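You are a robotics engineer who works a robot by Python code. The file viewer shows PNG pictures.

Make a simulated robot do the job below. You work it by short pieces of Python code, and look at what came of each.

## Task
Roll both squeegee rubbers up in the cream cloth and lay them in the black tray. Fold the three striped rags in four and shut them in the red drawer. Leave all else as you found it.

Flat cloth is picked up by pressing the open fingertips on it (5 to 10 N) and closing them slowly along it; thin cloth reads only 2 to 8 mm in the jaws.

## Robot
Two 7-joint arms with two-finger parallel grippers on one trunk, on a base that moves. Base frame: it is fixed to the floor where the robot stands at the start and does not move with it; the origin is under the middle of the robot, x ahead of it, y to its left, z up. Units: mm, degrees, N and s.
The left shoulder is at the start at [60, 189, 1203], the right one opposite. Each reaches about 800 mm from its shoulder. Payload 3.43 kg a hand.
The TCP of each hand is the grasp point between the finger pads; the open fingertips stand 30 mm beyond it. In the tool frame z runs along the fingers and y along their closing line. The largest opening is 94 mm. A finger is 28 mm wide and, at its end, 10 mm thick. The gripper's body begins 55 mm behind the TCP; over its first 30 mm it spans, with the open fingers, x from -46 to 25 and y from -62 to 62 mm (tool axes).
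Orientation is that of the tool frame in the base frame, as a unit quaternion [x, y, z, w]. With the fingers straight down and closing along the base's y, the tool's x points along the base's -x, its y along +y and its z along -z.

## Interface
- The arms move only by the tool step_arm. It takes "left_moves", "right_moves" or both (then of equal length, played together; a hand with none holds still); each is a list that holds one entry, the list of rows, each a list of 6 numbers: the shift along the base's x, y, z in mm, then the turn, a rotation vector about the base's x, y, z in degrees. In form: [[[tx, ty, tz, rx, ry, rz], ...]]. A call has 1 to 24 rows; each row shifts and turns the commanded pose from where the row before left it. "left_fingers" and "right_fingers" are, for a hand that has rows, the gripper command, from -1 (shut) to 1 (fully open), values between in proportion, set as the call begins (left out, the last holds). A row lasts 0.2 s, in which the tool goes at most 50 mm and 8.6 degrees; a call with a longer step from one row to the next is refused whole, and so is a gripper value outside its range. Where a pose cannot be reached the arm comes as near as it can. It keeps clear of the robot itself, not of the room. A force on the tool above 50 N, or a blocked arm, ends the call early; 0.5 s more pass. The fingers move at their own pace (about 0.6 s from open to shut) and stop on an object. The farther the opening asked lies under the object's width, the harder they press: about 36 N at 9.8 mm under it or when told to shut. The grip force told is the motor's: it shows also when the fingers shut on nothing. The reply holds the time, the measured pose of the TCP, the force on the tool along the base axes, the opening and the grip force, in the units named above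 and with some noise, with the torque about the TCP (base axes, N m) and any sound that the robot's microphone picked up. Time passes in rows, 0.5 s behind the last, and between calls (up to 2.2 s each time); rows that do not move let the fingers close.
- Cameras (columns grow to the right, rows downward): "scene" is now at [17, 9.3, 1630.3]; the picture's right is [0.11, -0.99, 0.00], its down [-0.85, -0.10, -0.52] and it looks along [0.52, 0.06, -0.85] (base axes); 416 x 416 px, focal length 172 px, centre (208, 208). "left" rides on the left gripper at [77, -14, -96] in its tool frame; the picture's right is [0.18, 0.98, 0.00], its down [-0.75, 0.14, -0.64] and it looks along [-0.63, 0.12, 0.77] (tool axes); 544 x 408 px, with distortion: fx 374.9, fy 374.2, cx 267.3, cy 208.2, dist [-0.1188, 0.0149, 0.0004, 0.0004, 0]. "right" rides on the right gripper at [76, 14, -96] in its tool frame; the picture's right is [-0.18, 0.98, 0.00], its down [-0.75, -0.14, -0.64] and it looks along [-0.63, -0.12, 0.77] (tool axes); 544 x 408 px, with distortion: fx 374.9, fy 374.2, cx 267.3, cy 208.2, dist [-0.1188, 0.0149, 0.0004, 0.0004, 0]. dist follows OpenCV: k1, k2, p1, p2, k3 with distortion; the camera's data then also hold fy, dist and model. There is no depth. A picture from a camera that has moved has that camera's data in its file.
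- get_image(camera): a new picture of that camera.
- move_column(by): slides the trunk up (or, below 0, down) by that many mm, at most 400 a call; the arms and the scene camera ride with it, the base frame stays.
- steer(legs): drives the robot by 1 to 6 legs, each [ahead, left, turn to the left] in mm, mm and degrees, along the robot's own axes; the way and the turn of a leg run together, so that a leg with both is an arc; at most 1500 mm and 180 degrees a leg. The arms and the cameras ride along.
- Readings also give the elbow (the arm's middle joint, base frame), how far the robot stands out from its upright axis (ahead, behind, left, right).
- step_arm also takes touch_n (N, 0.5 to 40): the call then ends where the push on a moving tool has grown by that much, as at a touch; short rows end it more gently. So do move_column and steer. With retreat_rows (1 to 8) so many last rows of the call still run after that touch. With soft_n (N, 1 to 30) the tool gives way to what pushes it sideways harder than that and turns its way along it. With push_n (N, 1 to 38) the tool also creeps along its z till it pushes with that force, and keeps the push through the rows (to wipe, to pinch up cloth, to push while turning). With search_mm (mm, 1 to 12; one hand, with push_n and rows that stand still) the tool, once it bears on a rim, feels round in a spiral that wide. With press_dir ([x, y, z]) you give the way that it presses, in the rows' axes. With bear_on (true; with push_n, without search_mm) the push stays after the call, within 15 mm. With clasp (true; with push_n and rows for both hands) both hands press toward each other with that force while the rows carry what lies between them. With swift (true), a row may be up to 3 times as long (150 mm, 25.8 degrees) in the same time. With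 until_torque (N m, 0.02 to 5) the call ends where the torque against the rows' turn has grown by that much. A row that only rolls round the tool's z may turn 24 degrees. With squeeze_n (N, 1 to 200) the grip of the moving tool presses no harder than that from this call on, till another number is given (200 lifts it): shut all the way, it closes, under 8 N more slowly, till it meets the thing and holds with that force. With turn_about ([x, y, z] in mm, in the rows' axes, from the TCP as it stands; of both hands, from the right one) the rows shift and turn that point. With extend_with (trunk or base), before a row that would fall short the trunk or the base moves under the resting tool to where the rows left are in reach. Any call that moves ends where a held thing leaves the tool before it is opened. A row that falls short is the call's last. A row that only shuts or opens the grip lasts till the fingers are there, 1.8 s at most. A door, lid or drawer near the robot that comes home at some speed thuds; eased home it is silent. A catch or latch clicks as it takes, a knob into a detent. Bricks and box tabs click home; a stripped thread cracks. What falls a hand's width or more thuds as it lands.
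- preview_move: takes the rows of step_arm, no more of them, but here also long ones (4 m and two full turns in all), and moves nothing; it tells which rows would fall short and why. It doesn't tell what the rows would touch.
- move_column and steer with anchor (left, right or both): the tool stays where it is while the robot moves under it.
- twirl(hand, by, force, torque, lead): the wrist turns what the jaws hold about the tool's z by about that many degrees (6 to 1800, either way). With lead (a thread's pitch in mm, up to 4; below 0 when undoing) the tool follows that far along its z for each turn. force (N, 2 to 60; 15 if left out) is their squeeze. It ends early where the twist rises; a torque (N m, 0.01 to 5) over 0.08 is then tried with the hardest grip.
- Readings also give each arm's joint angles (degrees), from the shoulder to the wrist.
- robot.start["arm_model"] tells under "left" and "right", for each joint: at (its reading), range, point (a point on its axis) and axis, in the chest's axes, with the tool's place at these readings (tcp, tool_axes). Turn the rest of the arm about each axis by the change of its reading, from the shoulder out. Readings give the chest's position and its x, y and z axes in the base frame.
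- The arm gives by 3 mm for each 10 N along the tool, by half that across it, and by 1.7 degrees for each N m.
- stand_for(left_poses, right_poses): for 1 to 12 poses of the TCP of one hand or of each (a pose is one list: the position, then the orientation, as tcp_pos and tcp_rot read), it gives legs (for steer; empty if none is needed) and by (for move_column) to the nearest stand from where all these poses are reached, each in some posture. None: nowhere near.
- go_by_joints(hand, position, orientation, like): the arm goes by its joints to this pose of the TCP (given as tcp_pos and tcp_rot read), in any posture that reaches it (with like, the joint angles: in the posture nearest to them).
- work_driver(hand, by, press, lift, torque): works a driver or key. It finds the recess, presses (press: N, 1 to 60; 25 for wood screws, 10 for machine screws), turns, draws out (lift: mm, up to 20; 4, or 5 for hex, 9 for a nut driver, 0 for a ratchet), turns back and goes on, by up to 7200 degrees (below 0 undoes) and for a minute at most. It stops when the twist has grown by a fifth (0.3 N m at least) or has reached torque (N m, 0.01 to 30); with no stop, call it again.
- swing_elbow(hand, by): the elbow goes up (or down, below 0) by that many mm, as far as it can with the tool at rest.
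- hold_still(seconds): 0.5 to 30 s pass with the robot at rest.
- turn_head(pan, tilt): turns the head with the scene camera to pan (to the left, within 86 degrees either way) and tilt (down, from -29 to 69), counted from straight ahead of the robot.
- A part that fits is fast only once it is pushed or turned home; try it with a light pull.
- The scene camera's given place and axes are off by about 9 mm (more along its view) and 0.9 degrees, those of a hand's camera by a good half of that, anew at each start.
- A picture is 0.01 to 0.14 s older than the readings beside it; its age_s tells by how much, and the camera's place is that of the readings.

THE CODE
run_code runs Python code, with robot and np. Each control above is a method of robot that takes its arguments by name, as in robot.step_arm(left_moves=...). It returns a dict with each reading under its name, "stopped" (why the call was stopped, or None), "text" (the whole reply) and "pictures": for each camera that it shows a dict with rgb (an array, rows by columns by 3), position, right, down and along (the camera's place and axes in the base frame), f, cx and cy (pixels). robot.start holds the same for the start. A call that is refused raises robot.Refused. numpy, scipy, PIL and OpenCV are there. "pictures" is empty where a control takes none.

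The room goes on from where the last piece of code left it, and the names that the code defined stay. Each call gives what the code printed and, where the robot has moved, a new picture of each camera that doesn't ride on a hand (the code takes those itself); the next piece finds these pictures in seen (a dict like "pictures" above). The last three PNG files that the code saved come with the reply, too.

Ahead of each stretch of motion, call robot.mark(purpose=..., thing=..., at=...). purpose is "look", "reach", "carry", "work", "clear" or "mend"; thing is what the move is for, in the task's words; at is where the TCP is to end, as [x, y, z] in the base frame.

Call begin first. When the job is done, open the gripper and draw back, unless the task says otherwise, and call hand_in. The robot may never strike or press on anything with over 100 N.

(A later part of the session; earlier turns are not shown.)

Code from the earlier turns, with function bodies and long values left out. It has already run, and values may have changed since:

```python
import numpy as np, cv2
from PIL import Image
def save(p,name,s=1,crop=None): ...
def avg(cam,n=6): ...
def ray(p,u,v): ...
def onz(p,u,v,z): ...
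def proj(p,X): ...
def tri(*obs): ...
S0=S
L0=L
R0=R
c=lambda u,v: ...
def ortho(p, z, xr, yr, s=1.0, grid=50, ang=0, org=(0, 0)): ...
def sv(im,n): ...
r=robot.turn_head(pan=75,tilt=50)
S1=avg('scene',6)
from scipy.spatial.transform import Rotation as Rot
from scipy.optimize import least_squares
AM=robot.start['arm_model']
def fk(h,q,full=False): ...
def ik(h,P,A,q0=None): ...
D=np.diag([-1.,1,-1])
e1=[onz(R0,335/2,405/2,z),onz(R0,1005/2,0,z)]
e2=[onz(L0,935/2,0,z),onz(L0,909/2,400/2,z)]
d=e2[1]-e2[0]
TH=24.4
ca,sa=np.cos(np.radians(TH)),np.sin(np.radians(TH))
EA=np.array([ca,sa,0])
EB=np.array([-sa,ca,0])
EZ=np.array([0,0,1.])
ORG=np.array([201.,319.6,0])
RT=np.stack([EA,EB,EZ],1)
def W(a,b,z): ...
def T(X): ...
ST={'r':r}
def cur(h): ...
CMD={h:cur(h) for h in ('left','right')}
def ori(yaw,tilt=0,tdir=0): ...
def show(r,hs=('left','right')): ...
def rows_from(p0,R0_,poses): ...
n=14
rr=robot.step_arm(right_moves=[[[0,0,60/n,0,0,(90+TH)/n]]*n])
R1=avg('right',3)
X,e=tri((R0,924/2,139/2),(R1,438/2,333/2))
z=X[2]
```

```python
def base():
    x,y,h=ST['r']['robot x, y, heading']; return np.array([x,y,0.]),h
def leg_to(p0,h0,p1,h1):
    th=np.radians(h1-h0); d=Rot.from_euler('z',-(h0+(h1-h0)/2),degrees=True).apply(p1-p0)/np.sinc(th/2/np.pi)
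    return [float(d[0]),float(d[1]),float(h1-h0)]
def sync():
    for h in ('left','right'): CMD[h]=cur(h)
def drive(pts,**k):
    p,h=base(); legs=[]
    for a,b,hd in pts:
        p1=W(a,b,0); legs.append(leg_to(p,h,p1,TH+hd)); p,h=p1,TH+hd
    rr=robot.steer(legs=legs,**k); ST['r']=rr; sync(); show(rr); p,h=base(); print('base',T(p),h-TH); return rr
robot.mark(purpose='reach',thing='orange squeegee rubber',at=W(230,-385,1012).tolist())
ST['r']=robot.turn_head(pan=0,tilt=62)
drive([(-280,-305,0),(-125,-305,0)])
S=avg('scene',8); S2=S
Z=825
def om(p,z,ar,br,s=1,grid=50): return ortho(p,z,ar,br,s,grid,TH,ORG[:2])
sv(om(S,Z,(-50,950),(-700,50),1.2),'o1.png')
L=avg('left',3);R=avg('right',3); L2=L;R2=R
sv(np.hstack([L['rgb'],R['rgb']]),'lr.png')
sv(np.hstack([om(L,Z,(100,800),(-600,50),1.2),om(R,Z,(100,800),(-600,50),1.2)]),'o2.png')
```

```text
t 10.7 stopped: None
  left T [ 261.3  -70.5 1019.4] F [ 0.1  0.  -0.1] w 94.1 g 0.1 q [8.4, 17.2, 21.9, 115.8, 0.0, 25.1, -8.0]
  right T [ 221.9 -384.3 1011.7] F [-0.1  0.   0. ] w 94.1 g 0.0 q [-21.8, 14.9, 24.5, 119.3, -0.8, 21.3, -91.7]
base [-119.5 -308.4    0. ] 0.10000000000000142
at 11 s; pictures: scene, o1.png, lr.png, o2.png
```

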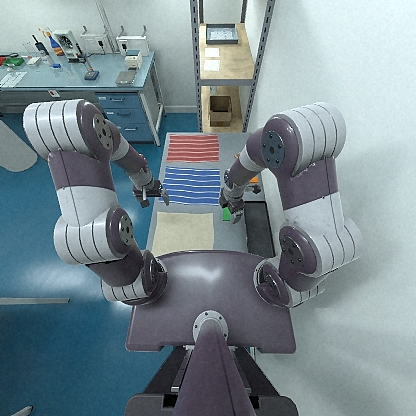

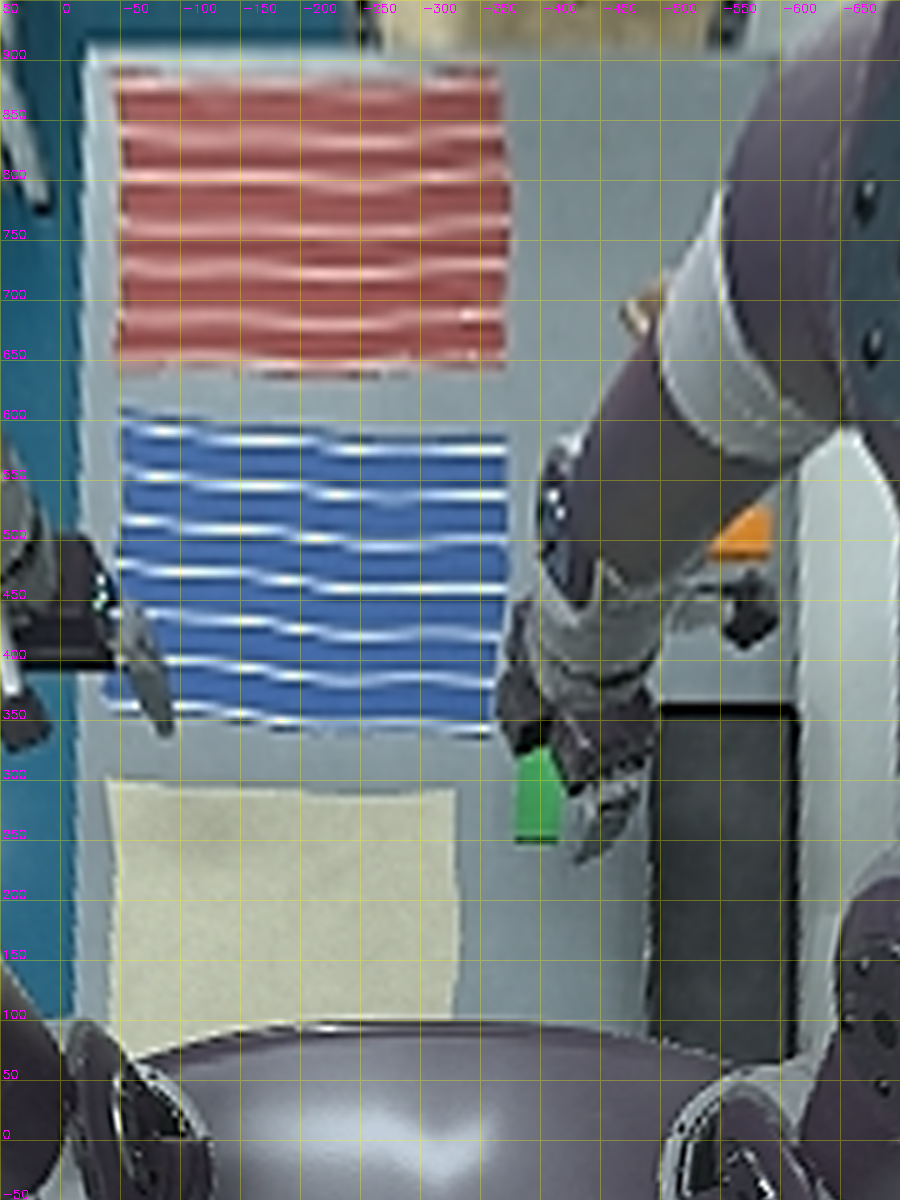

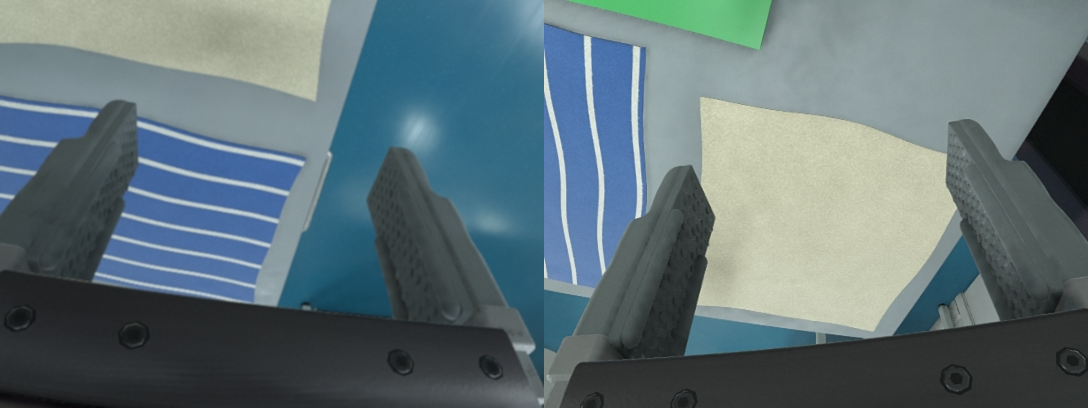

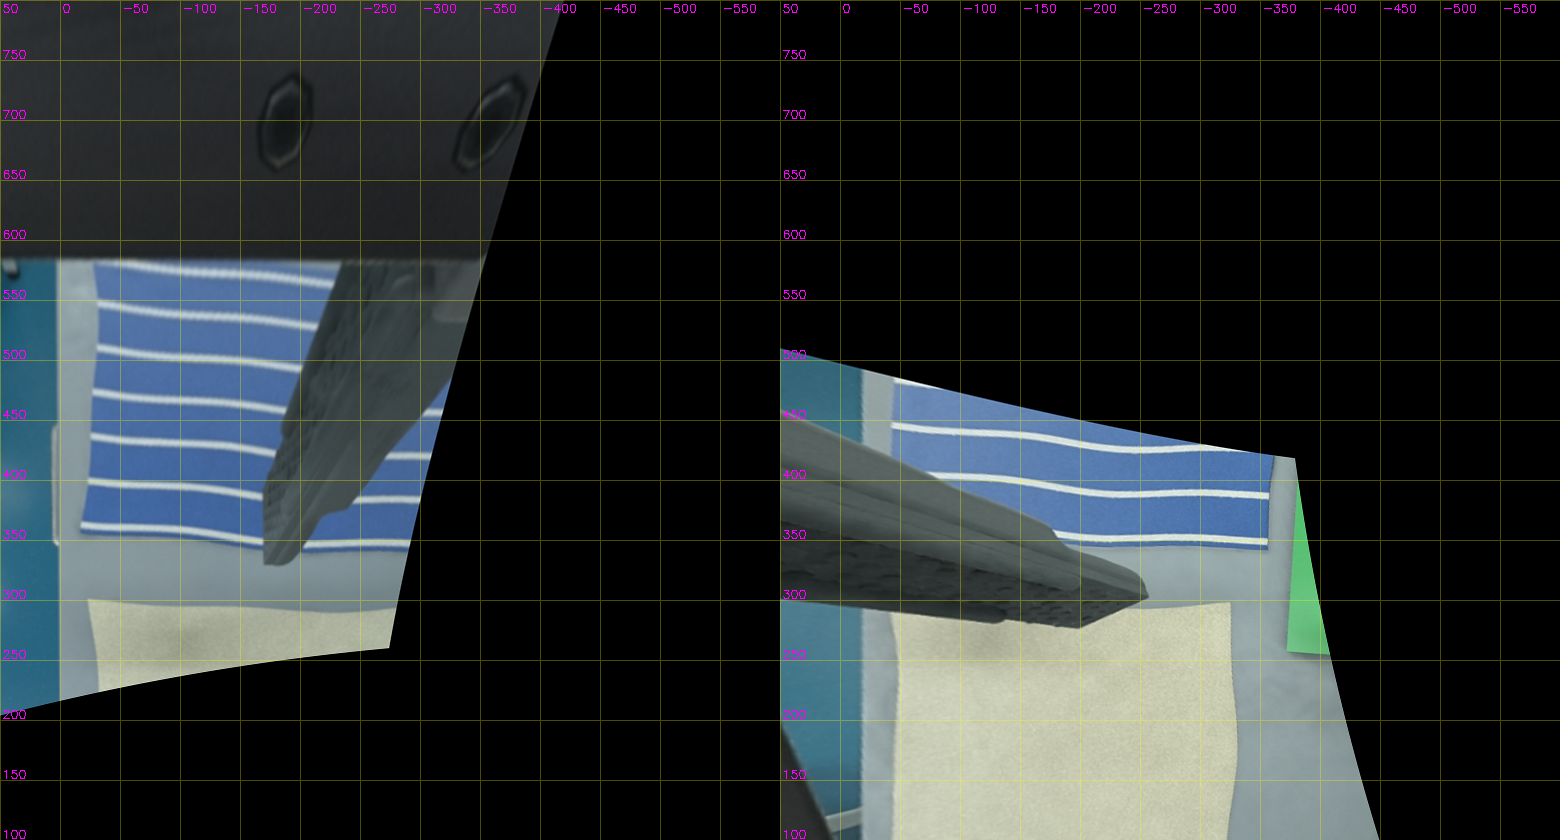

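```python
def tool_pts(h,pts):
    p,Rr=cur(h); return p+Rr.apply(np.array(pts,float))
tips=[[14,-47,30],[-14,-47,30],[14,47,30],[-14,47,30]]
ims=[]
for h,P in (('left',L2),('right',R2)):
    uv=proj(P,tool_pts(h,tips)); print(h,uv)
    im=np.array(Image.fromarray(P['rgb']).resize((544*3,408*3),Image.LANCZOS))
    for u,v in uv: cv2.circle(im,(int(u*3+1),int(v*3+1)),4,(255,0,0),1)
    ims.append(im[250:800,250:1400])
    p,Rr=cur(h); print(Rr.inv().apply(P['position']-p))
sv(np.vstack(ims),'o1.png')
sv(np.hstack([om(S0,Z+8,(200,800),(-650,-330),2),om(S1,Z+8,(200,800),(-650,-330),2)]),'o2.png')
```

```text
left [[147.6 104.5]
 [148.1 167.3]
 [391.4 145.4]
 [367.1 200.1]]
[ 77.6 -14.4 -97. ]
right [[141.1 146. ]
 [165.7 200.7]
 [386.1 104.2]
 [385.7 167.4]]
[ 77.3  14.8 -96.2]
at 11 s; pictures: o1.png, o2.png
```

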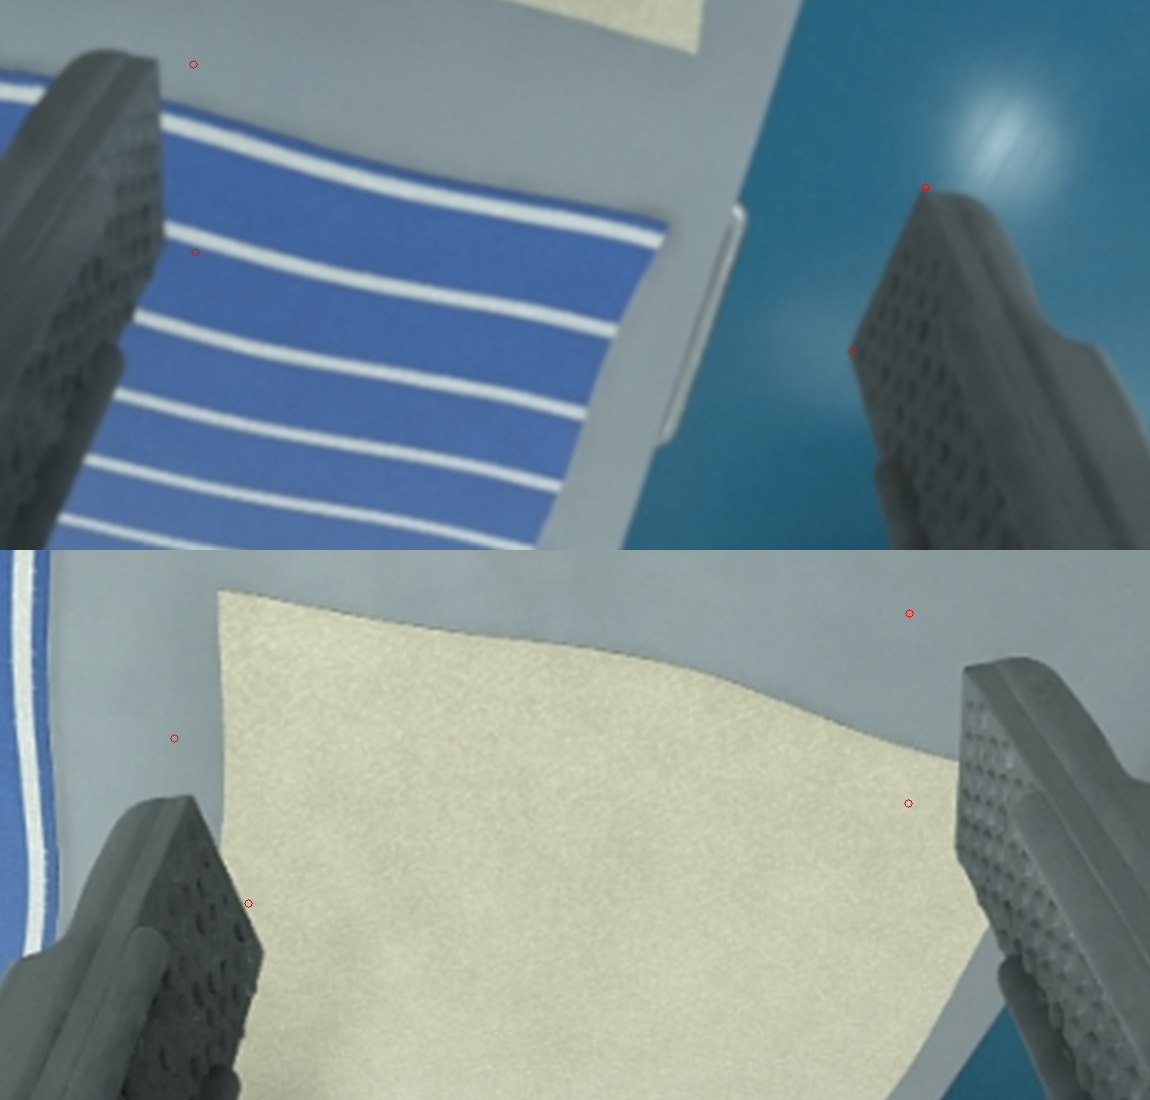

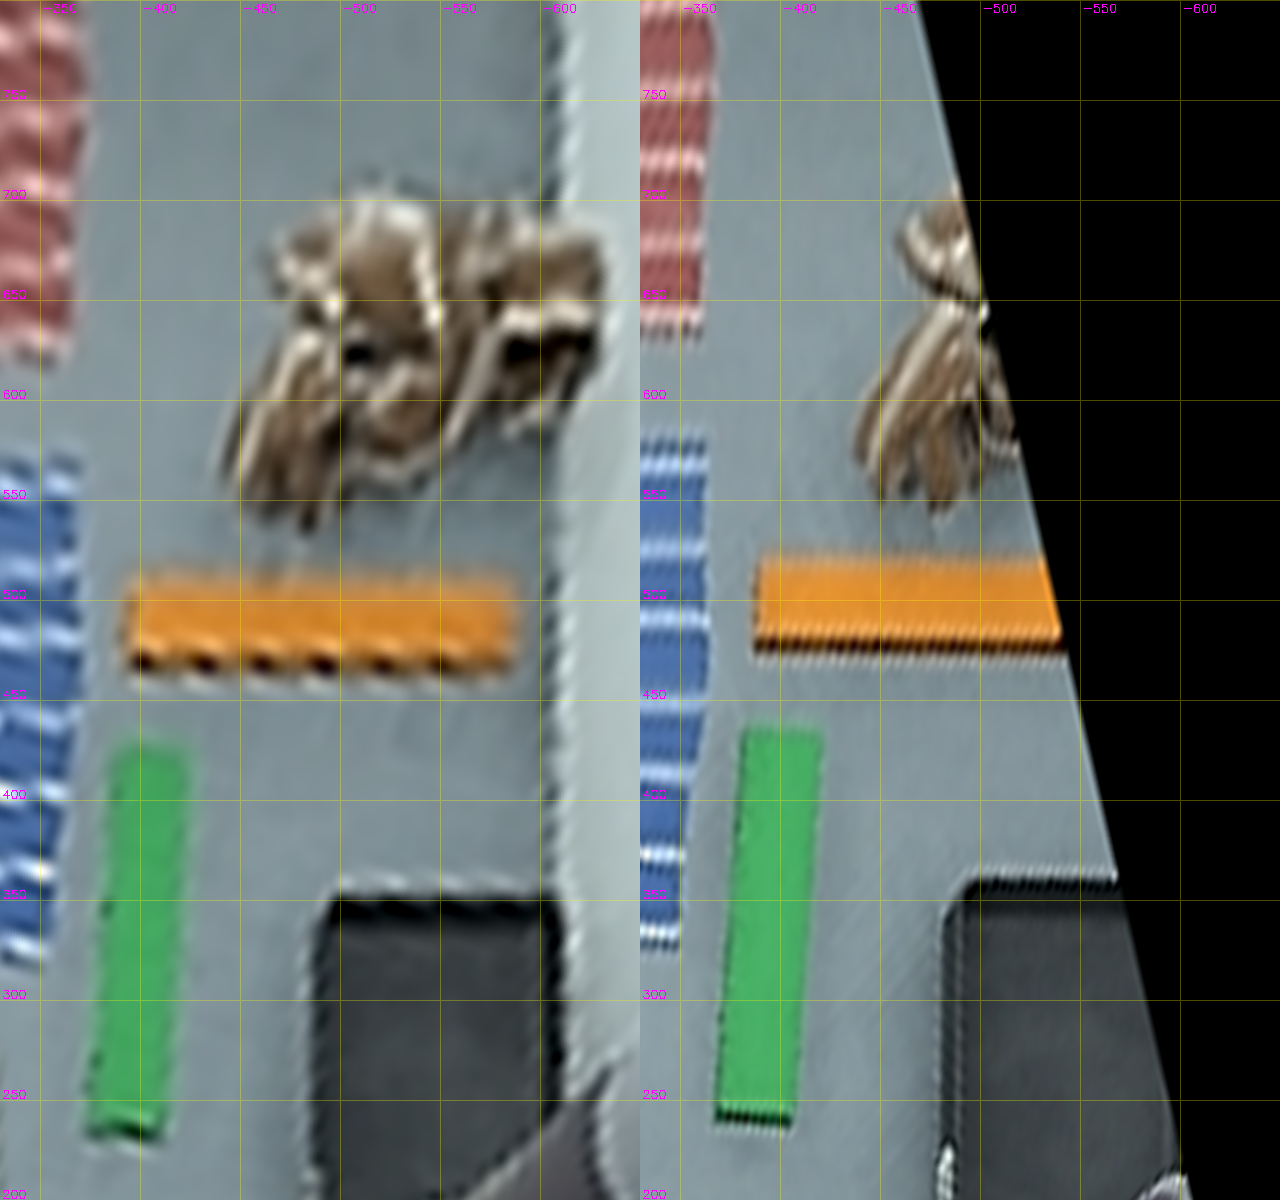

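```python
CAL={k:np.zeros(6) for k in ('left','right','scene')}
def corr(p,x):
    A=np.stack([p['right'],p['down'],p['along']],1); U,_,Vt=np.linalg.svd(A); A=U@Vt
    q=dict(p); q['position']=np.array(p['position'])+A@x[:3]; A2=A@Rot.from_rotvec(np.radians(x[3:])).as_matrix()
    q['right'],q['down'],q['along']=A2.T; return q
c3=lambda u,v:((u+249)/3,(v+249)/3)
h2=lambda u,v:((u-.5)/2,(v-.5)/2)
tipobs={'left':(L2,tool_pts('left',tips),[c3(157,60),c3(163,238),c3(925,189),c3(853,352)]),
        'right':(R2,tool_pts('right',tips),[c3(192,246),c3(263,402),c3(966,118),c3(956,301)])}
ps=lambda a,b:tuple(proj(S2,W(a,b,Z))[0])
views=[('left',L0,{'FR':h2(325,448),'FL':h2(865,362),'bNR':h2(309,511)}),
('right',R0,{'NR':h2(924,139)}),
('right',R1,{'NR':h2(438,333),'NL':h2(535,672)}),
('left',L2,{'FL':c3(697,54),'bNL':c3(668,225)}),
('right',R2,{'FR':c3(218,39),'NL':(330,331),'bNR':(102,47)}),
('scene',S0,{'FR':c(466,575),'FL':c(161,640),'NR':c(543,810),'NL':c(192,905),'bNR':c(480,529)}),
('scene',S2,{'FL':ps(301,-38),'FR':ps(292,-329),'bNL':ps(360,-36),'bNR':ps(334,-359)}),
('scene',S1,{'FR':(1021/3,857/3),'NR':(923/3,989/3),'bNR':(1059/3,855/3)})]
names=['FR','FL','NR','NL','bNR','bNL']; x0p=np.array([[295,-325],[300,-35],[26,-321],[35,-37],[340,-355],[360,-30]],float)
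ks=['left','right','scene']
def res(x):
    C={k:x[6*i:6*i+6] for i,k in enumerate(ks)}; zt=x[18]; pts=dict(zip(names,x[19:31].reshape(-1,2))); off=x[31:31+3*len(views)].reshape(-1,3); tw,tz,ty=x[-3:]
    out=[]
    for k in ks: out+=list(C[k]/(np.array([3,3,4,.35,.35,.35])*(1.7 if k=='scene' else 1)))
    for h,(P,X,uv) in tipobs.items():
        p,Rr=cur(h); X=p+Rr.apply([[s1*(14+tw),s2*(47+ty),30+tz] for s1,s2 in ((1,-1),(-1,-1),(1,1),(-1,1))])
        out+=list(((proj(corr(P,C[h]),X)-np.array(uv))/0.8).ravel())
    out+=[tw/1,tz/.5,ty/.7]
    for (k,P,ob),o in zip(views,off):
        Pc=corr(P,C[k]); Pc['position']=Pc['position']+o; out+=list(o/(2 if k!='scene' else 1.5))
        for n_,uv in ob.items(): out+=list((proj(Pc,W(*pts[n_],zt))[0]-uv)/(1.2 if k!='scene' else .6))
    return np.array(out)
x0=np.r_[np.zeros(18),825,x0p.ravel(),np.zeros(3*len(views)+3)]
s=least_squares(res,x0); x=s.x
np.set_printoptions(precision=2)
print(s.cost,[x[6*i:6*i+6] for i in range(3)],x[18],dict(zip(names,x[19:31].reshape(-1,2))),x[31:-3].reshape(-1,3),x[-3:],sep='\n')
np.set_printoptions(precision=1)
for i,k in enumerate(ks): CAL[k]=x[6*i:6*i+6]
def pic(cam,n=3): 
    raw=avg(cam,n); q=corr(raw,CAL[cam]); q['raw']=raw; q['tcp']={h:cur(h) for h in ('left','right')}; return q
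sv(np.hstack([om(corr(S_,CAL['scene']),x[18]+8,(200,600),(-650,-330),1.5) for S_ in (S0,S1,S2)]),'o2.png')
```

```text
17.653276869170888
[array([ 2.77, -0.04,  4.33, -0.05, -0.2 , -0.31]), array([-4.29, -6.14,  4.2 ,  0.4 , -0.02,  0.01]), array([-0.78,  1.85, -6.46,  0.14, -0.66, -0.22])]
795.1441058483924
{'FR': array([ 307.84, -317.91]), 'FL': array([314.86, -14.8 ]), 'NR': array([  34.9 , -314.65]), 'NL': array([ 43.66, -11.94]), 'bNR': array([ 354.75, -350.95]), 'bNL': array([375.63,  -8.7 ])}
[[ 0.69 -1.1  -0.23]
 [-0.14  1.89  0.81]
 [-0.3  -0.64 -0.2 ]
 [ 0.24  0.03  0.17]
 [ 0.02  0.62 -0.76]
 [-0.03 -0.34  0.19]
 [ 0.12  0.18  0.2 ]
 [-0.38 -0.28 -0.27]]
[-0.73 -0.2   0.85]
at 11 s; pictures: o2.png
```

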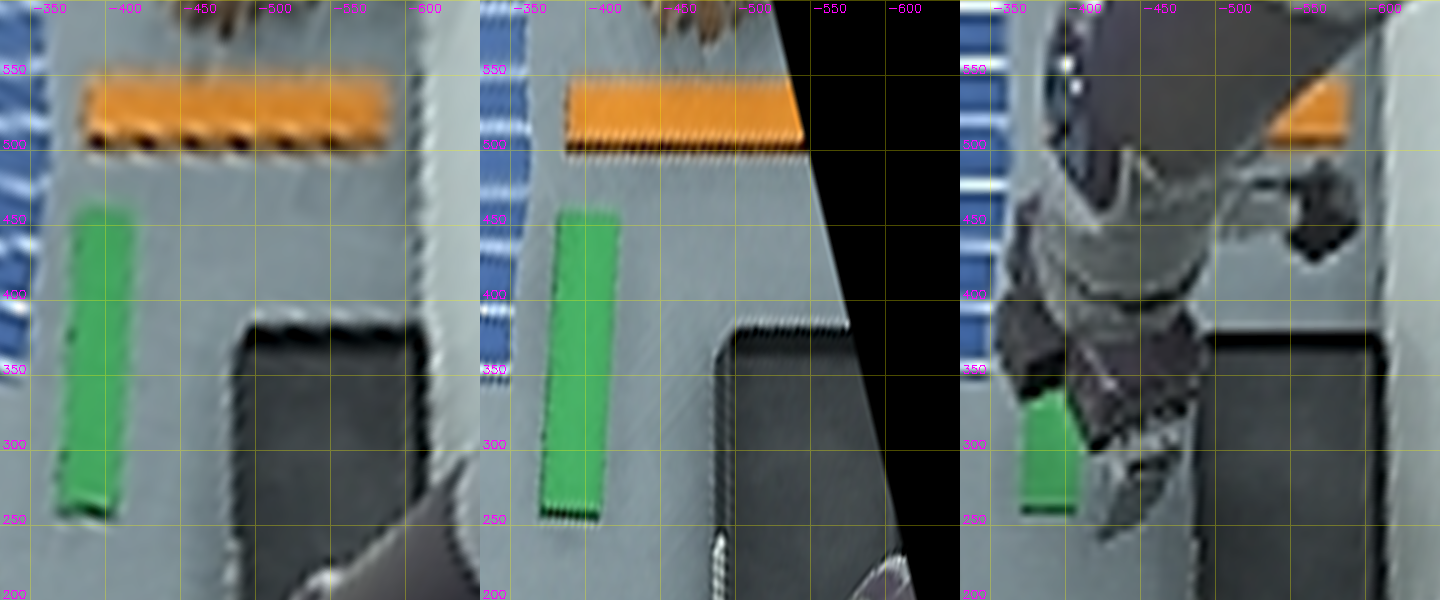

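```python
Z=797
from scipy.spatial.transform import Slerp
from scipy.interpolate import PchipInterpolator
def fing(w): return float(np.clip(w/47.-1,-1,1))
def plan(paths,speed=35,n=None,rot=8.0,ease=True):
    """paths: {hand:[(pos,Rot),...]} equal counts; smooth curve through the waypoints"""
    P={h:[cur(h)]+list(w) for h,w in paths.items()}
    m=len(next(iter(P.values())))
    seg=np.array([max(max(np.linalg.norm(w[i+1][0]-w[i][0])/speed,np.degrees((w[i+1][1]*w[i][1].inv()).magnitude())/rot) for w in P.values()) for i in range(m-1)])+1e-3
    s=np.r_[0,np.cumsum(seg)]
    N=n or max(1,int(np.ceil(s[-1]))+(1 if ease and s[-1]>2 else 0))
    while True:
        wts=np.ones(N)
        if ease and N>=4: wts[0]=.6; wts[-1]=.5
        t=np.cumsum(wts)/wts.sum()*s[-1]; t=np.minimum(t,s[-1]); out={}
        for h,w in P.items():
            pos=PchipInterpolator(s,np.array([x[0] for x in w]))(t); rs=Slerp(s,Rot.concatenate([x[1] for x in w]))(t)
            out[h]=rows_from(*w[0],[(pos[i],rs[i]) for i in range(N)])
        A=np.array(list(out.values()))
        if np.linalg.norm(A[...,:3],axis=2).max()<49.5 and np.linalg.norm(A[...,3:],axis=2).max()<8.55: return out
        N+=1
def step(rows,lw=None,rw=None,quiet=False,**k):
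    kw={h+'_moves':[v] for h,v in rows.items()}
    if lw is not None: kw['left_fingers']=fing(lw)
    if rw is not None: kw['right_fingers']=fing(rw)
    rr=robot.step_arm(**kw,**k); ST['r']=rr
    if not quiet: show(rr,tuple(rows))
    return rr
def mv(left=None,right=None,speed=40,n=None,lw=None,rw=None,tail=0,ease=True,**k):
    rows=plan({h:w for h,w in (('left',left),('right',right)) if w is not None},speed,n,ease=ease)
    for h in rows: rows[h]=rows[h]+[[0.]*6]*tail
    N=len(next(iter(rows.values())))
    for i in range(0,N,24):
        rr=step({h:v[i:i+24] for h,v in rows.items()},lw,rw,**k)
        if rr['stopped']: break
    return rr
def pv(left=None,right=None,speed=45):
    rows=plan({h:w for h,w in (('left',left),('right',right)) if w is not None},speed)
    rr=robot.preview_move(**{h+'_moves':[v[:24]] for h,v in rows.items()}); print(len(next(iter(rows.values()))),rr['text'])
def P_(a,b,h,yaw=0,tilt=0,tdir=0):
    """pose with the fingertips' middle at table point (a,b), h above the table"""
    Rr=ori(yaw,tilt,tdir); return (W(a,b,Z+h)-Rr.apply([0,0,30.]),Rr)
robot.mark(purpose='reach',thing='orange squeegee rubber',at=W(528,-486,Z+31).tolist())
drive([(-82,-308,0)])
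pv(right=[P_(440,-460,130,90),P_(526,-486,75,90),P_(526,-486,0,90)])
mv(right=[P_(440,-460,140,90),P_(526,-486,75,90)],rw=64)
R=pic('right'); save(R,'r.png',2)
sv(om(R,Z+8,(380,700),(-620,-250),2.5,20),'o1.png')
```

```text
t 12.1 stopped: None
  left T [ 297.1  -70.7 1019.9] F [ 0.6 -0.5 -0.2] w 94.1 g 0.0 q [8.4, 17.0, 22.0, 115.9, 0.0, 25.0, -8.0]
  right T [ 257.2 -384.7 1012. ] F [-0.3  0.5 -0.2] w 94.1 g 0.0 q [-21.9, 14.8, 24.5, 119.4, -0.8, 21.2, -91.6]
base [ -84.5 -303.5    0. ] -0.29999999999999716
10 every row is in reach
t 14.5 stopped: None
  right T [ 524.1 -486.8  901.7] F [-0.2  0.1  0. ] w 64.0 g 0.0 q [-1.0, 72.1, 5.2, 52.0, -0.2, 50.4, -89.1]
  > right joints allow a turn about the tool's z of: [260.0, -80.0]
at 15 s; pictures: scene, r.png, o1.png
```

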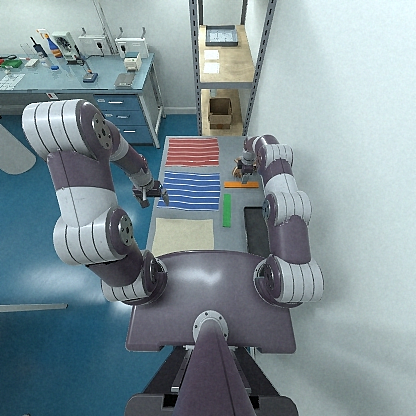

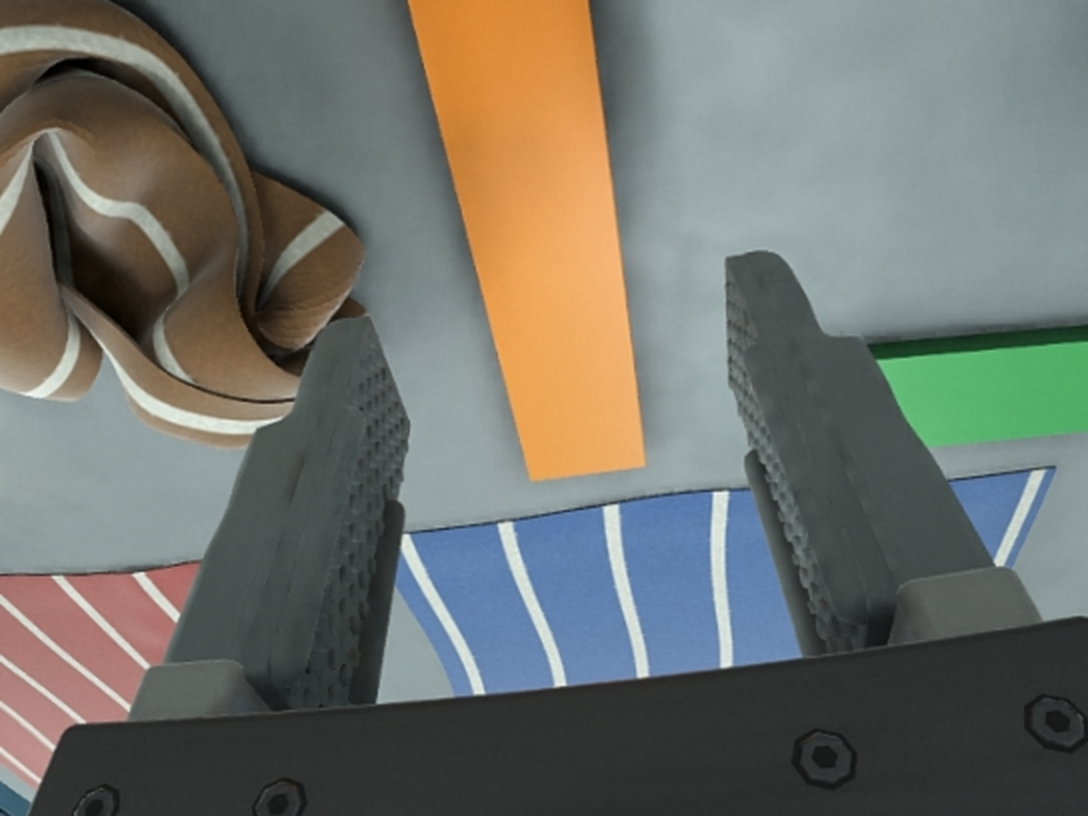

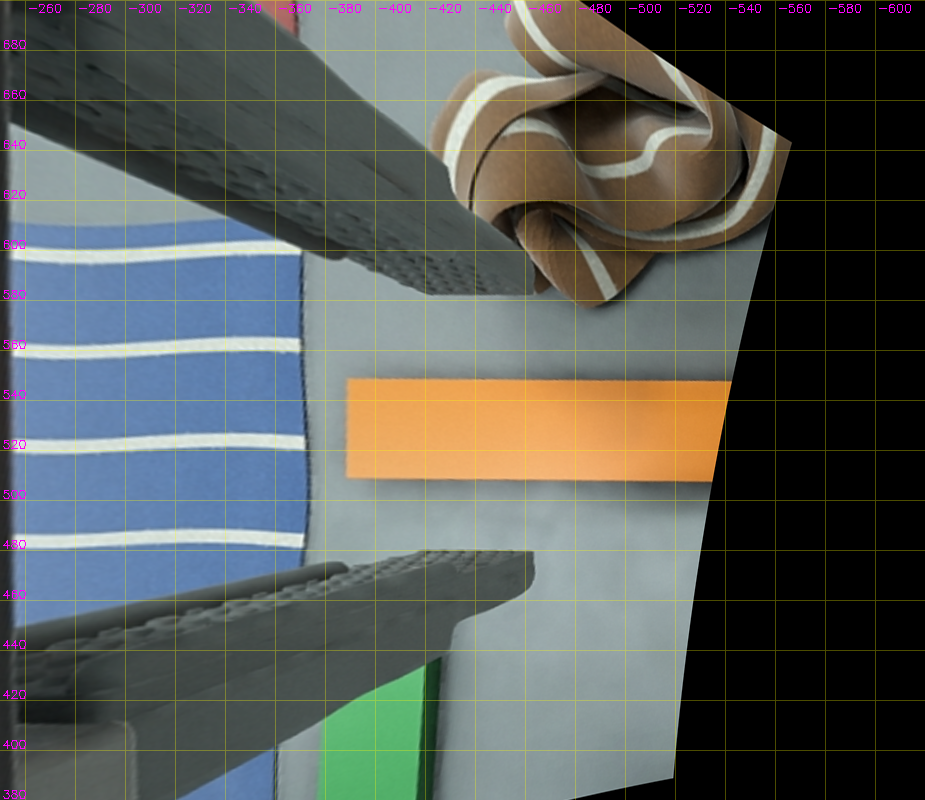

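```python
mv(right=[P_(528,-488,14,89.6)],rw=56,speed=30)
mv(right=[P_(528,-488,-12,89.6)],n=8,ease=False,touch_n=3)
```

```text
t 15.9 stopped: None
  right T [ 529.4 -487.5  841. ] F [ 0.1 -0.3  0.2] w 56.0 g 0.1 q [-0.8, 84.8, 2.7, 41.3, 0.4, 51.3, -89.2]
  > right joints allow a turn about the tool's z of: [260.0, -80.0]
t 17.6 stopped: stopped in row 6 (right hand): the force on the tool changed by as much as was asked; the commanded pose now lies on the row's line, as far along as the tool got
  right T [ 529.  -487.9  828. ] F [-0.4 -0.2  0.5] w 56.0 g 0.4 q [-0.9, 87.4, 2.2, 39.3, 0.0, 51.1, -88.8]
  > right joints allow a turn about the tool's z of: [260.0, -80.0]
  > stopped in row 6 (right hand): the force on the tool changed by as much as was asked; the commanded pose now lies on the row's line, as far along as the tool got
at 18 s; pictures: scene
```

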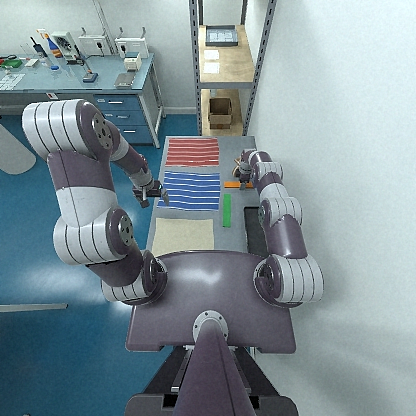

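```python
Z=798
step({'right':[[0,0,1.2,0,0,0],[0]*6,[0]*6]},rw=0,squeeze_n=20)
robot.mark(purpose='carry',thing='orange squeegee rubber',at=W(203,-165,Z+34).tolist())
lp=[P_(300,-20,185,-25),P_(310,40,170,-60),P_(310,70,150,-90)]
rp=[P_(515,-475,55,89.6),P_(340,-300,80,89),P_(203,-165,22,88.5)]
pv(left=lp,right=rp)
if ST['r']['right_width']>30:
    mv(left=lp,right=rp)
    R=pic('right'); L=pic('left'); sv(np.hstack([L['rgb'],R['rgb']]),'lr.png')
    sv(np.hstack([om(L,Z,(0,400),(-400,50),2),om(R,Z,(0,400),(-400,50),2)]),'o1.png')
```

```text
t 18.7 stopped: None
  right T [ 529.  -487.8  828.8] F [ 0.1 -0.4 -0.1] w 39.7 g 12.4 q [-0.9, 86.8, 2.5, 39.9, -0.1, 50.6, -88.8]
  > right joints allow a turn about the tool's z of: [260.0, -80.0]
16 every row is in reach
t 22.9 stopped: None
  left T [309.   70.5 978.7] F [-0.1  0.2  0. ] w 94.1 g 0.0 q [29.6, 30.3, 21.4, 101.7, -0.2, 26.7, -119.2]
  right T [ 202.4 -164.6  850.8] F [ 0.1 -0.  -0.9] w 39.4 g 17.2 q [-55.9, 49.9, 27.9, 85.1, -0.7, 16.8, -32.1]
  > left joints allow a turn about the tool's z of: [50.0, -290.0]
  > right joints allow a turn about the tool's z of: [200.0, -140.0]
at 23 s; pictures: scene, lr.png, o1.png
```

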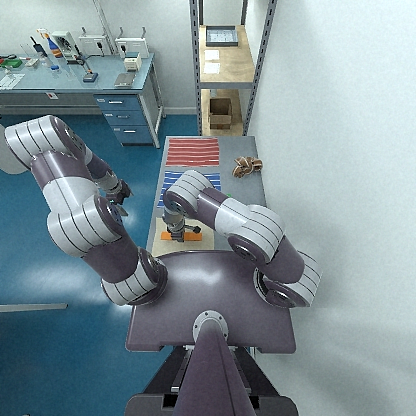

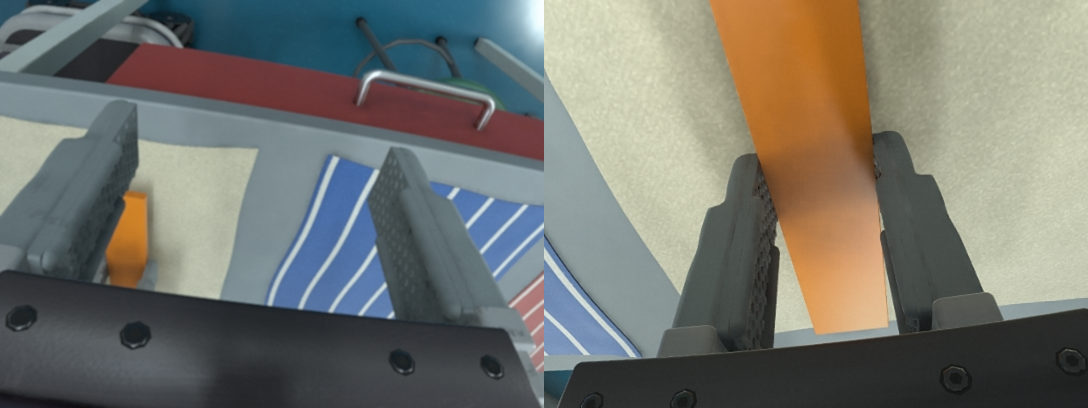

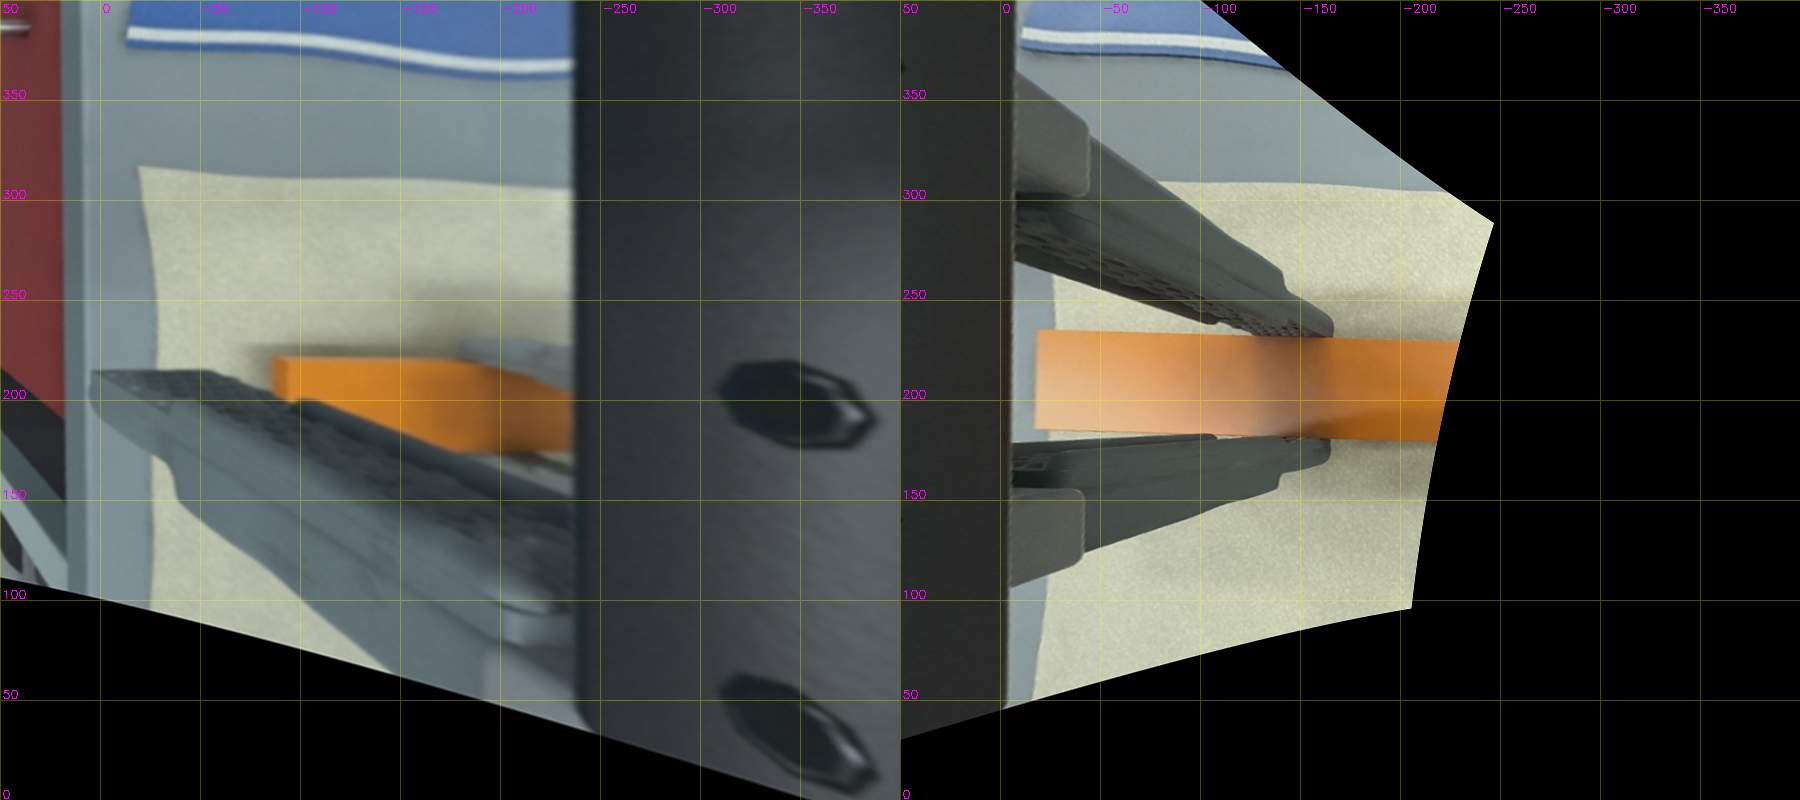

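```python
mv(right=[P_(203,-174,7,88.5)],n=2)
mv(right=[P_(203,-174,-3,88.5)],n=4,ease=False,touch_n=2.5)
robot.mark(purpose='clear',thing='orange squeegee rubber',at=W(203,-174,Z+70).tolist())
step({'right':[[0,0,0.8,0,0,0],[0]*6]},rw=56)
robot.mark(purpose='reach',thing='green squeegee rubber',at=W(360,-398,Z+31).tolist())
mv(right=[P_(205,-178,40,88.5),P_(280,-290,75,42),P_(360,-398,55,-4)])
R=pic('right'); S=pic('scene',6); save(R,'r.png',1.5)
sv(np.hstack([om(R,Z+10,(200,520),(-500,-300),2.5,20),om(S,Z+10,(50,370),(-360,0),2.5,20)]),'o1.png')
```

```text
t 23.8 stopped: None
  right T [ 202.9 -174.1  834.4] F [-0.3  0.  -1. ] w 39.4 g 17.6 q [-55.1, 51.7, 28.9, 84.6, -0.7, 14.4, -32.9]
  > right joints allow a turn about the tool's z of: [200.0, -130.0]
t 25.0 stopped: stopped in row 4 (right hand): the force on the tool changed by as much as was asked; the commanded pose now lies on the row's line, as far along as the tool got
  right T [ 203.5 -174.1  830.5] F [-0.3  0.3  0.4] w 39.4 g 17.4 q [-54.9, 52.7, 28.7, 83.8, 0.6, 15.1, -34.3]
  > right joints allow a turn about the tool's z of: [200.0, -130.0]
  > stopped in row 4 (right hand): the force on the tool changed by as much as was asked; the commanded pose now lies on the row's line, as far along as the tool got
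t 25.8 stopped: None
  right T [ 203.1 -173.   830.7] F [-0.1 -0.   0.1] w 56.3 g 0.1 q [-55.0, 52.7, 28.6, 83.7, 0.6, 15.3, -34.3]
  > right joints allow a turn about the tool's z of: [200.0, -130.0]
t 29.1 stopped: None
  right T [ 360.2 -399.3  884.3] F [ 0.   0.  -0.1] w 56.3 g 0.1 q [-14.2, 43.5, 28.5, 88.9, -0.4, 18.9, 18.1]
  > right joints allow a turn about the tool's z of: [150.0, -190.0]
at 29 s; pictures: scene, r.png, o1.png
```

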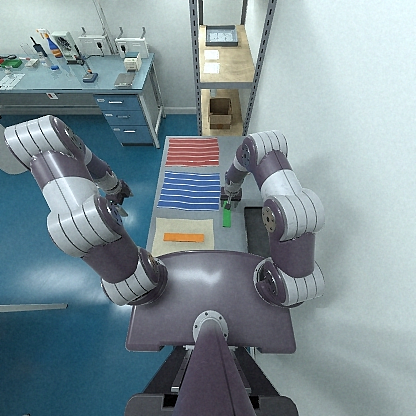

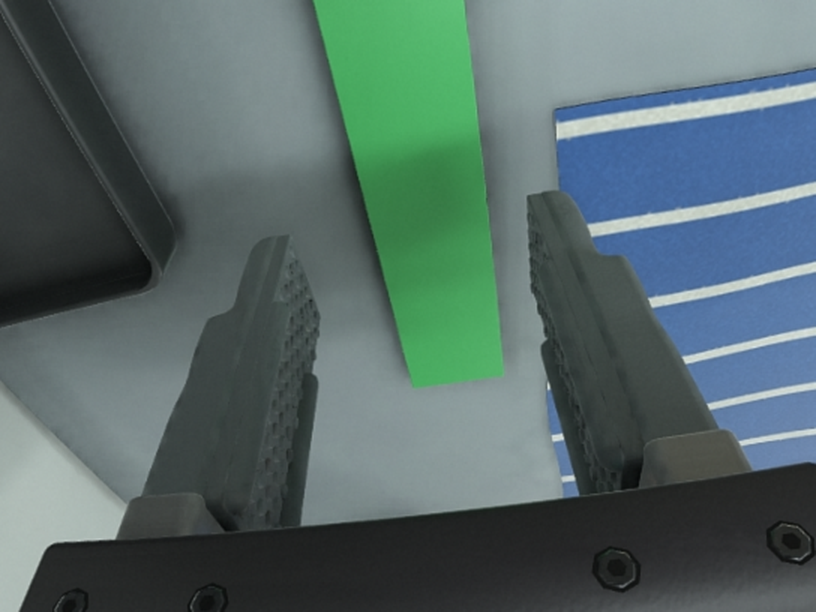

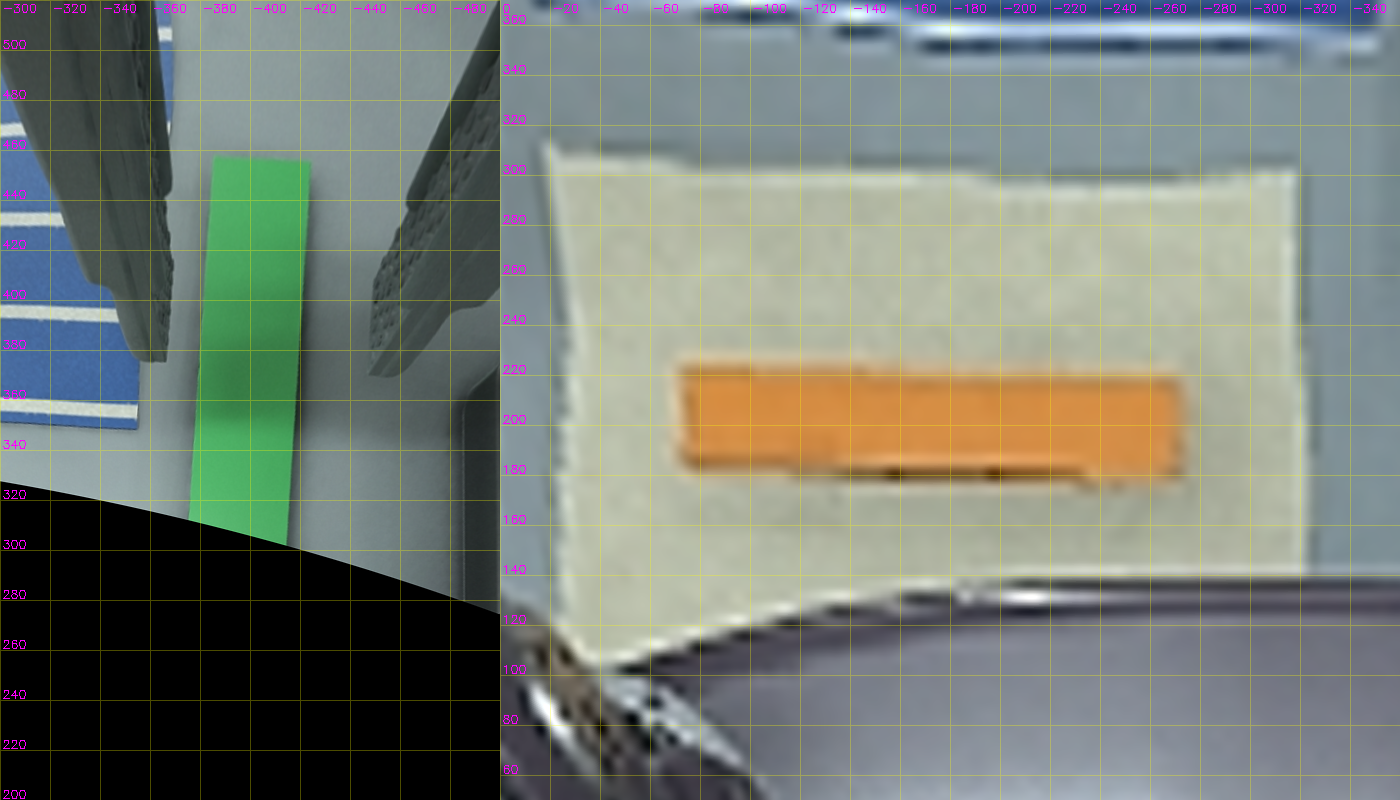

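```python
mv(right=[P_(358,-398,2,-3.8)],speed=25)
step({'right':[[0]*6]*3},rw=0,squeeze_n=20)
if ST['r']['right_width']>30:
    robot.mark(purpose='carry',thing='green squeegee rubber',at=W(203,-174,Z+44).tolist())
    mv(right=[P_(352,-392,45,-3),P_(280,-290,70,42),P_(205,-178,40,86),P_(203.3,-174,20,88.5)])
    mv(right=[P_(203.3,-174,6,88.5)],n=5,ease=False,touch_n=2.5)
    R=pic('right'); L=pic('left'); sv(np.hstack([L['rgb'],R['rgb']]),'lr.png')
```

```text
t 30.2 stopped: None
  right T [ 357.8 -397.3  829.2] F [0.1 0.2 0. ] w 56.3 g 0.0 q [-14.6, 52.2, 29.8, 83.1, -0.8, 14.6, 18.8]
  > right joints allow a turn about the tool's z of: [150.0, -190.0]
t 31.8 stopped: None
  right T [ 357.9 -397.3  829.8] F [0.1 0.3 0.1] w 39.4 g 17.2 q [-14.6, 52.3, 29.7, 83.0, -1.4, 15.1, 19.8]
  > right joints allow a turn about the tool's z of: [150.0, -190.0]
t 35.1 stopped: None
  right T [ 203.  -173.8  847.3] F [ 0.3  0.2 -1. ] w 39.4 g 17.0 q [-54.9, 48.6, 30.6, 84.7, 1.2, 15.9, -35.2]
  > right joints allow a turn about the tool's z of: [200.0, -130.0]
t 36.6 stopped: stopped in row 5 (right hand): the force on the tool changed by as much as was asked; the commanded pose now lies on the row's line, as far along as the tool got
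  right T [ 203.6 -174.   839.2] F [ 0.2 -0.1 -0.1] w 39.4 g 17.0 q [-54.8, 50.1, 30.6, 83.6, 0.8, 15.6, -34.9]
  > right joints allow a turn about the tool's z of: [200.0, -130.0]
  > stopped in row 5 (right hand): the force on the tool changed by as much as was asked; the commanded pose now lies on the row's line, as far along as the tool got
at 37 s; pictures: scene, lr.png
```

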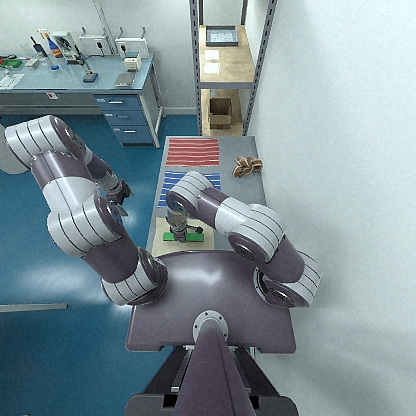

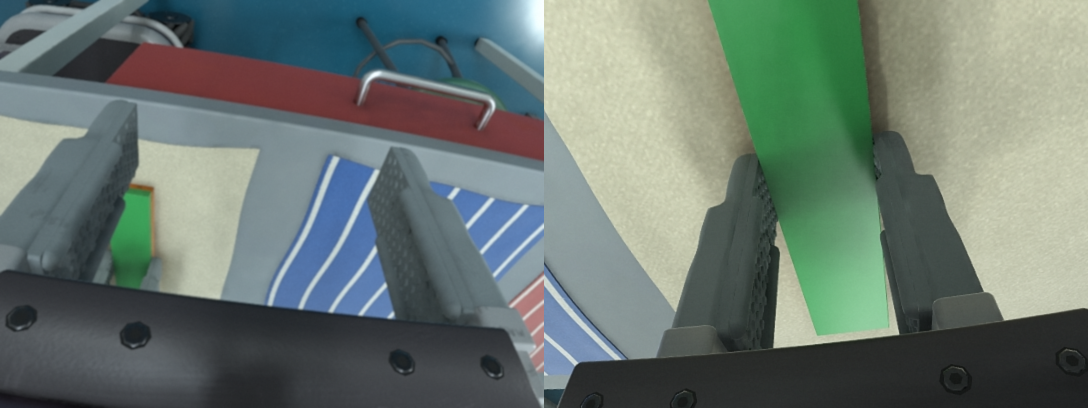

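```python
robot.mark(purpose='clear',thing='green squeegee rubber',at=W(203,-174,Z+110).tolist())
step({'right':[[0]*6]*2},rw=56)
mv(right=[P_(205,-176,45,88.5),P_(260,-230,85,88.5)])
robot.mark(purpose='reach',thing='far edge of the cream cloth',at=W(285,-258,Z+32).tolist())
drive([(-238,-305,0)])
lp=[P_(230,-10,110,-91),P_(288,-78,55,-91.5)]; rp=[P_(210,-245,80,88.5),P_(284,-258,55,88.5)]
pv(left=lp,right=rp)
mv(left=lp,right=rp,lw=32,rw=32)
def look2(ar,br,z=None,s=2.5,grid=20,name='o1.png'):
    global L,R
    R=pic('right'); L=pic('left'); sv(np.hstack([L['rgb'],R['rgb']]),'lr.png')
    z=Z+2 if z is None else z
    sv(np.hstack([om(L,z,ar,br,s,grid),om(R,z,ar,br,s,grid)]),name)
look2((150,400),(-350,10))
```

```text
t 37.4 stopped: None
  right T [ 203.4 -174.1  839.4] F [0.4 0.1 0. ] w 56.3 g 0.2 q [-54.8, 50.1, 30.6, 83.6, 0.8, 15.7, -34.9]
  > right joints allow a turn about the tool's z of: [200.0, -130.0]
t 38.9 stopped: None
  right T [ 260.2 -230.5  913.2] F [ 0.  -0.2 -0.3] w 56.3 g 0.0 q [-43.2, 37.4, 29.6, 92.2, 0.1, 20.6, -45.8]
  > right joints allow a turn about the tool's z of: [210.0, -120.0]
t 40.7 stopped: None
  left T [152.8  70.7 979.6] F [ 0.1  0.3 -0.2] w 94.1 g 0.0 q [29.6, 30.2, 21.4, 101.7, -0.1, 26.7, -119.3]
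  right T [ 105.9 -230.2  913.4] F [ 0.1 -0.  -0.3] w 56.3 g 0.1 q [-43.3, 37.5, 29.6, 92.1, -0.3, 20.6, -45.4]
base [-232.1 -304.7    0. ] 0.20000000000000284
6 every row is in reach
t 42.6 stopped: None
  left T [289.4 -78.6 882.7] F [-0.2 -0.   0.3] w 32.3 g 0.1 q [4.7, 56.4, 17.0, 75.5, -0.3, 31.1, -95.9]
  right T [ 285.6 -258.1  882.5] F [ 0.1 -0.  -0.1] w 32.3 g 0.0 q [-27.4, 65.2, 14.2, 58.0, -0.2, 42.5, -61.0]
  > left joints allow a turn about the tool's z of: [70.0, -260.0]
  > right joints allow a turn about the tool's z of: [230.0, -110.0]
at 43 s; pictures: scene, lr.png, o1.png
```

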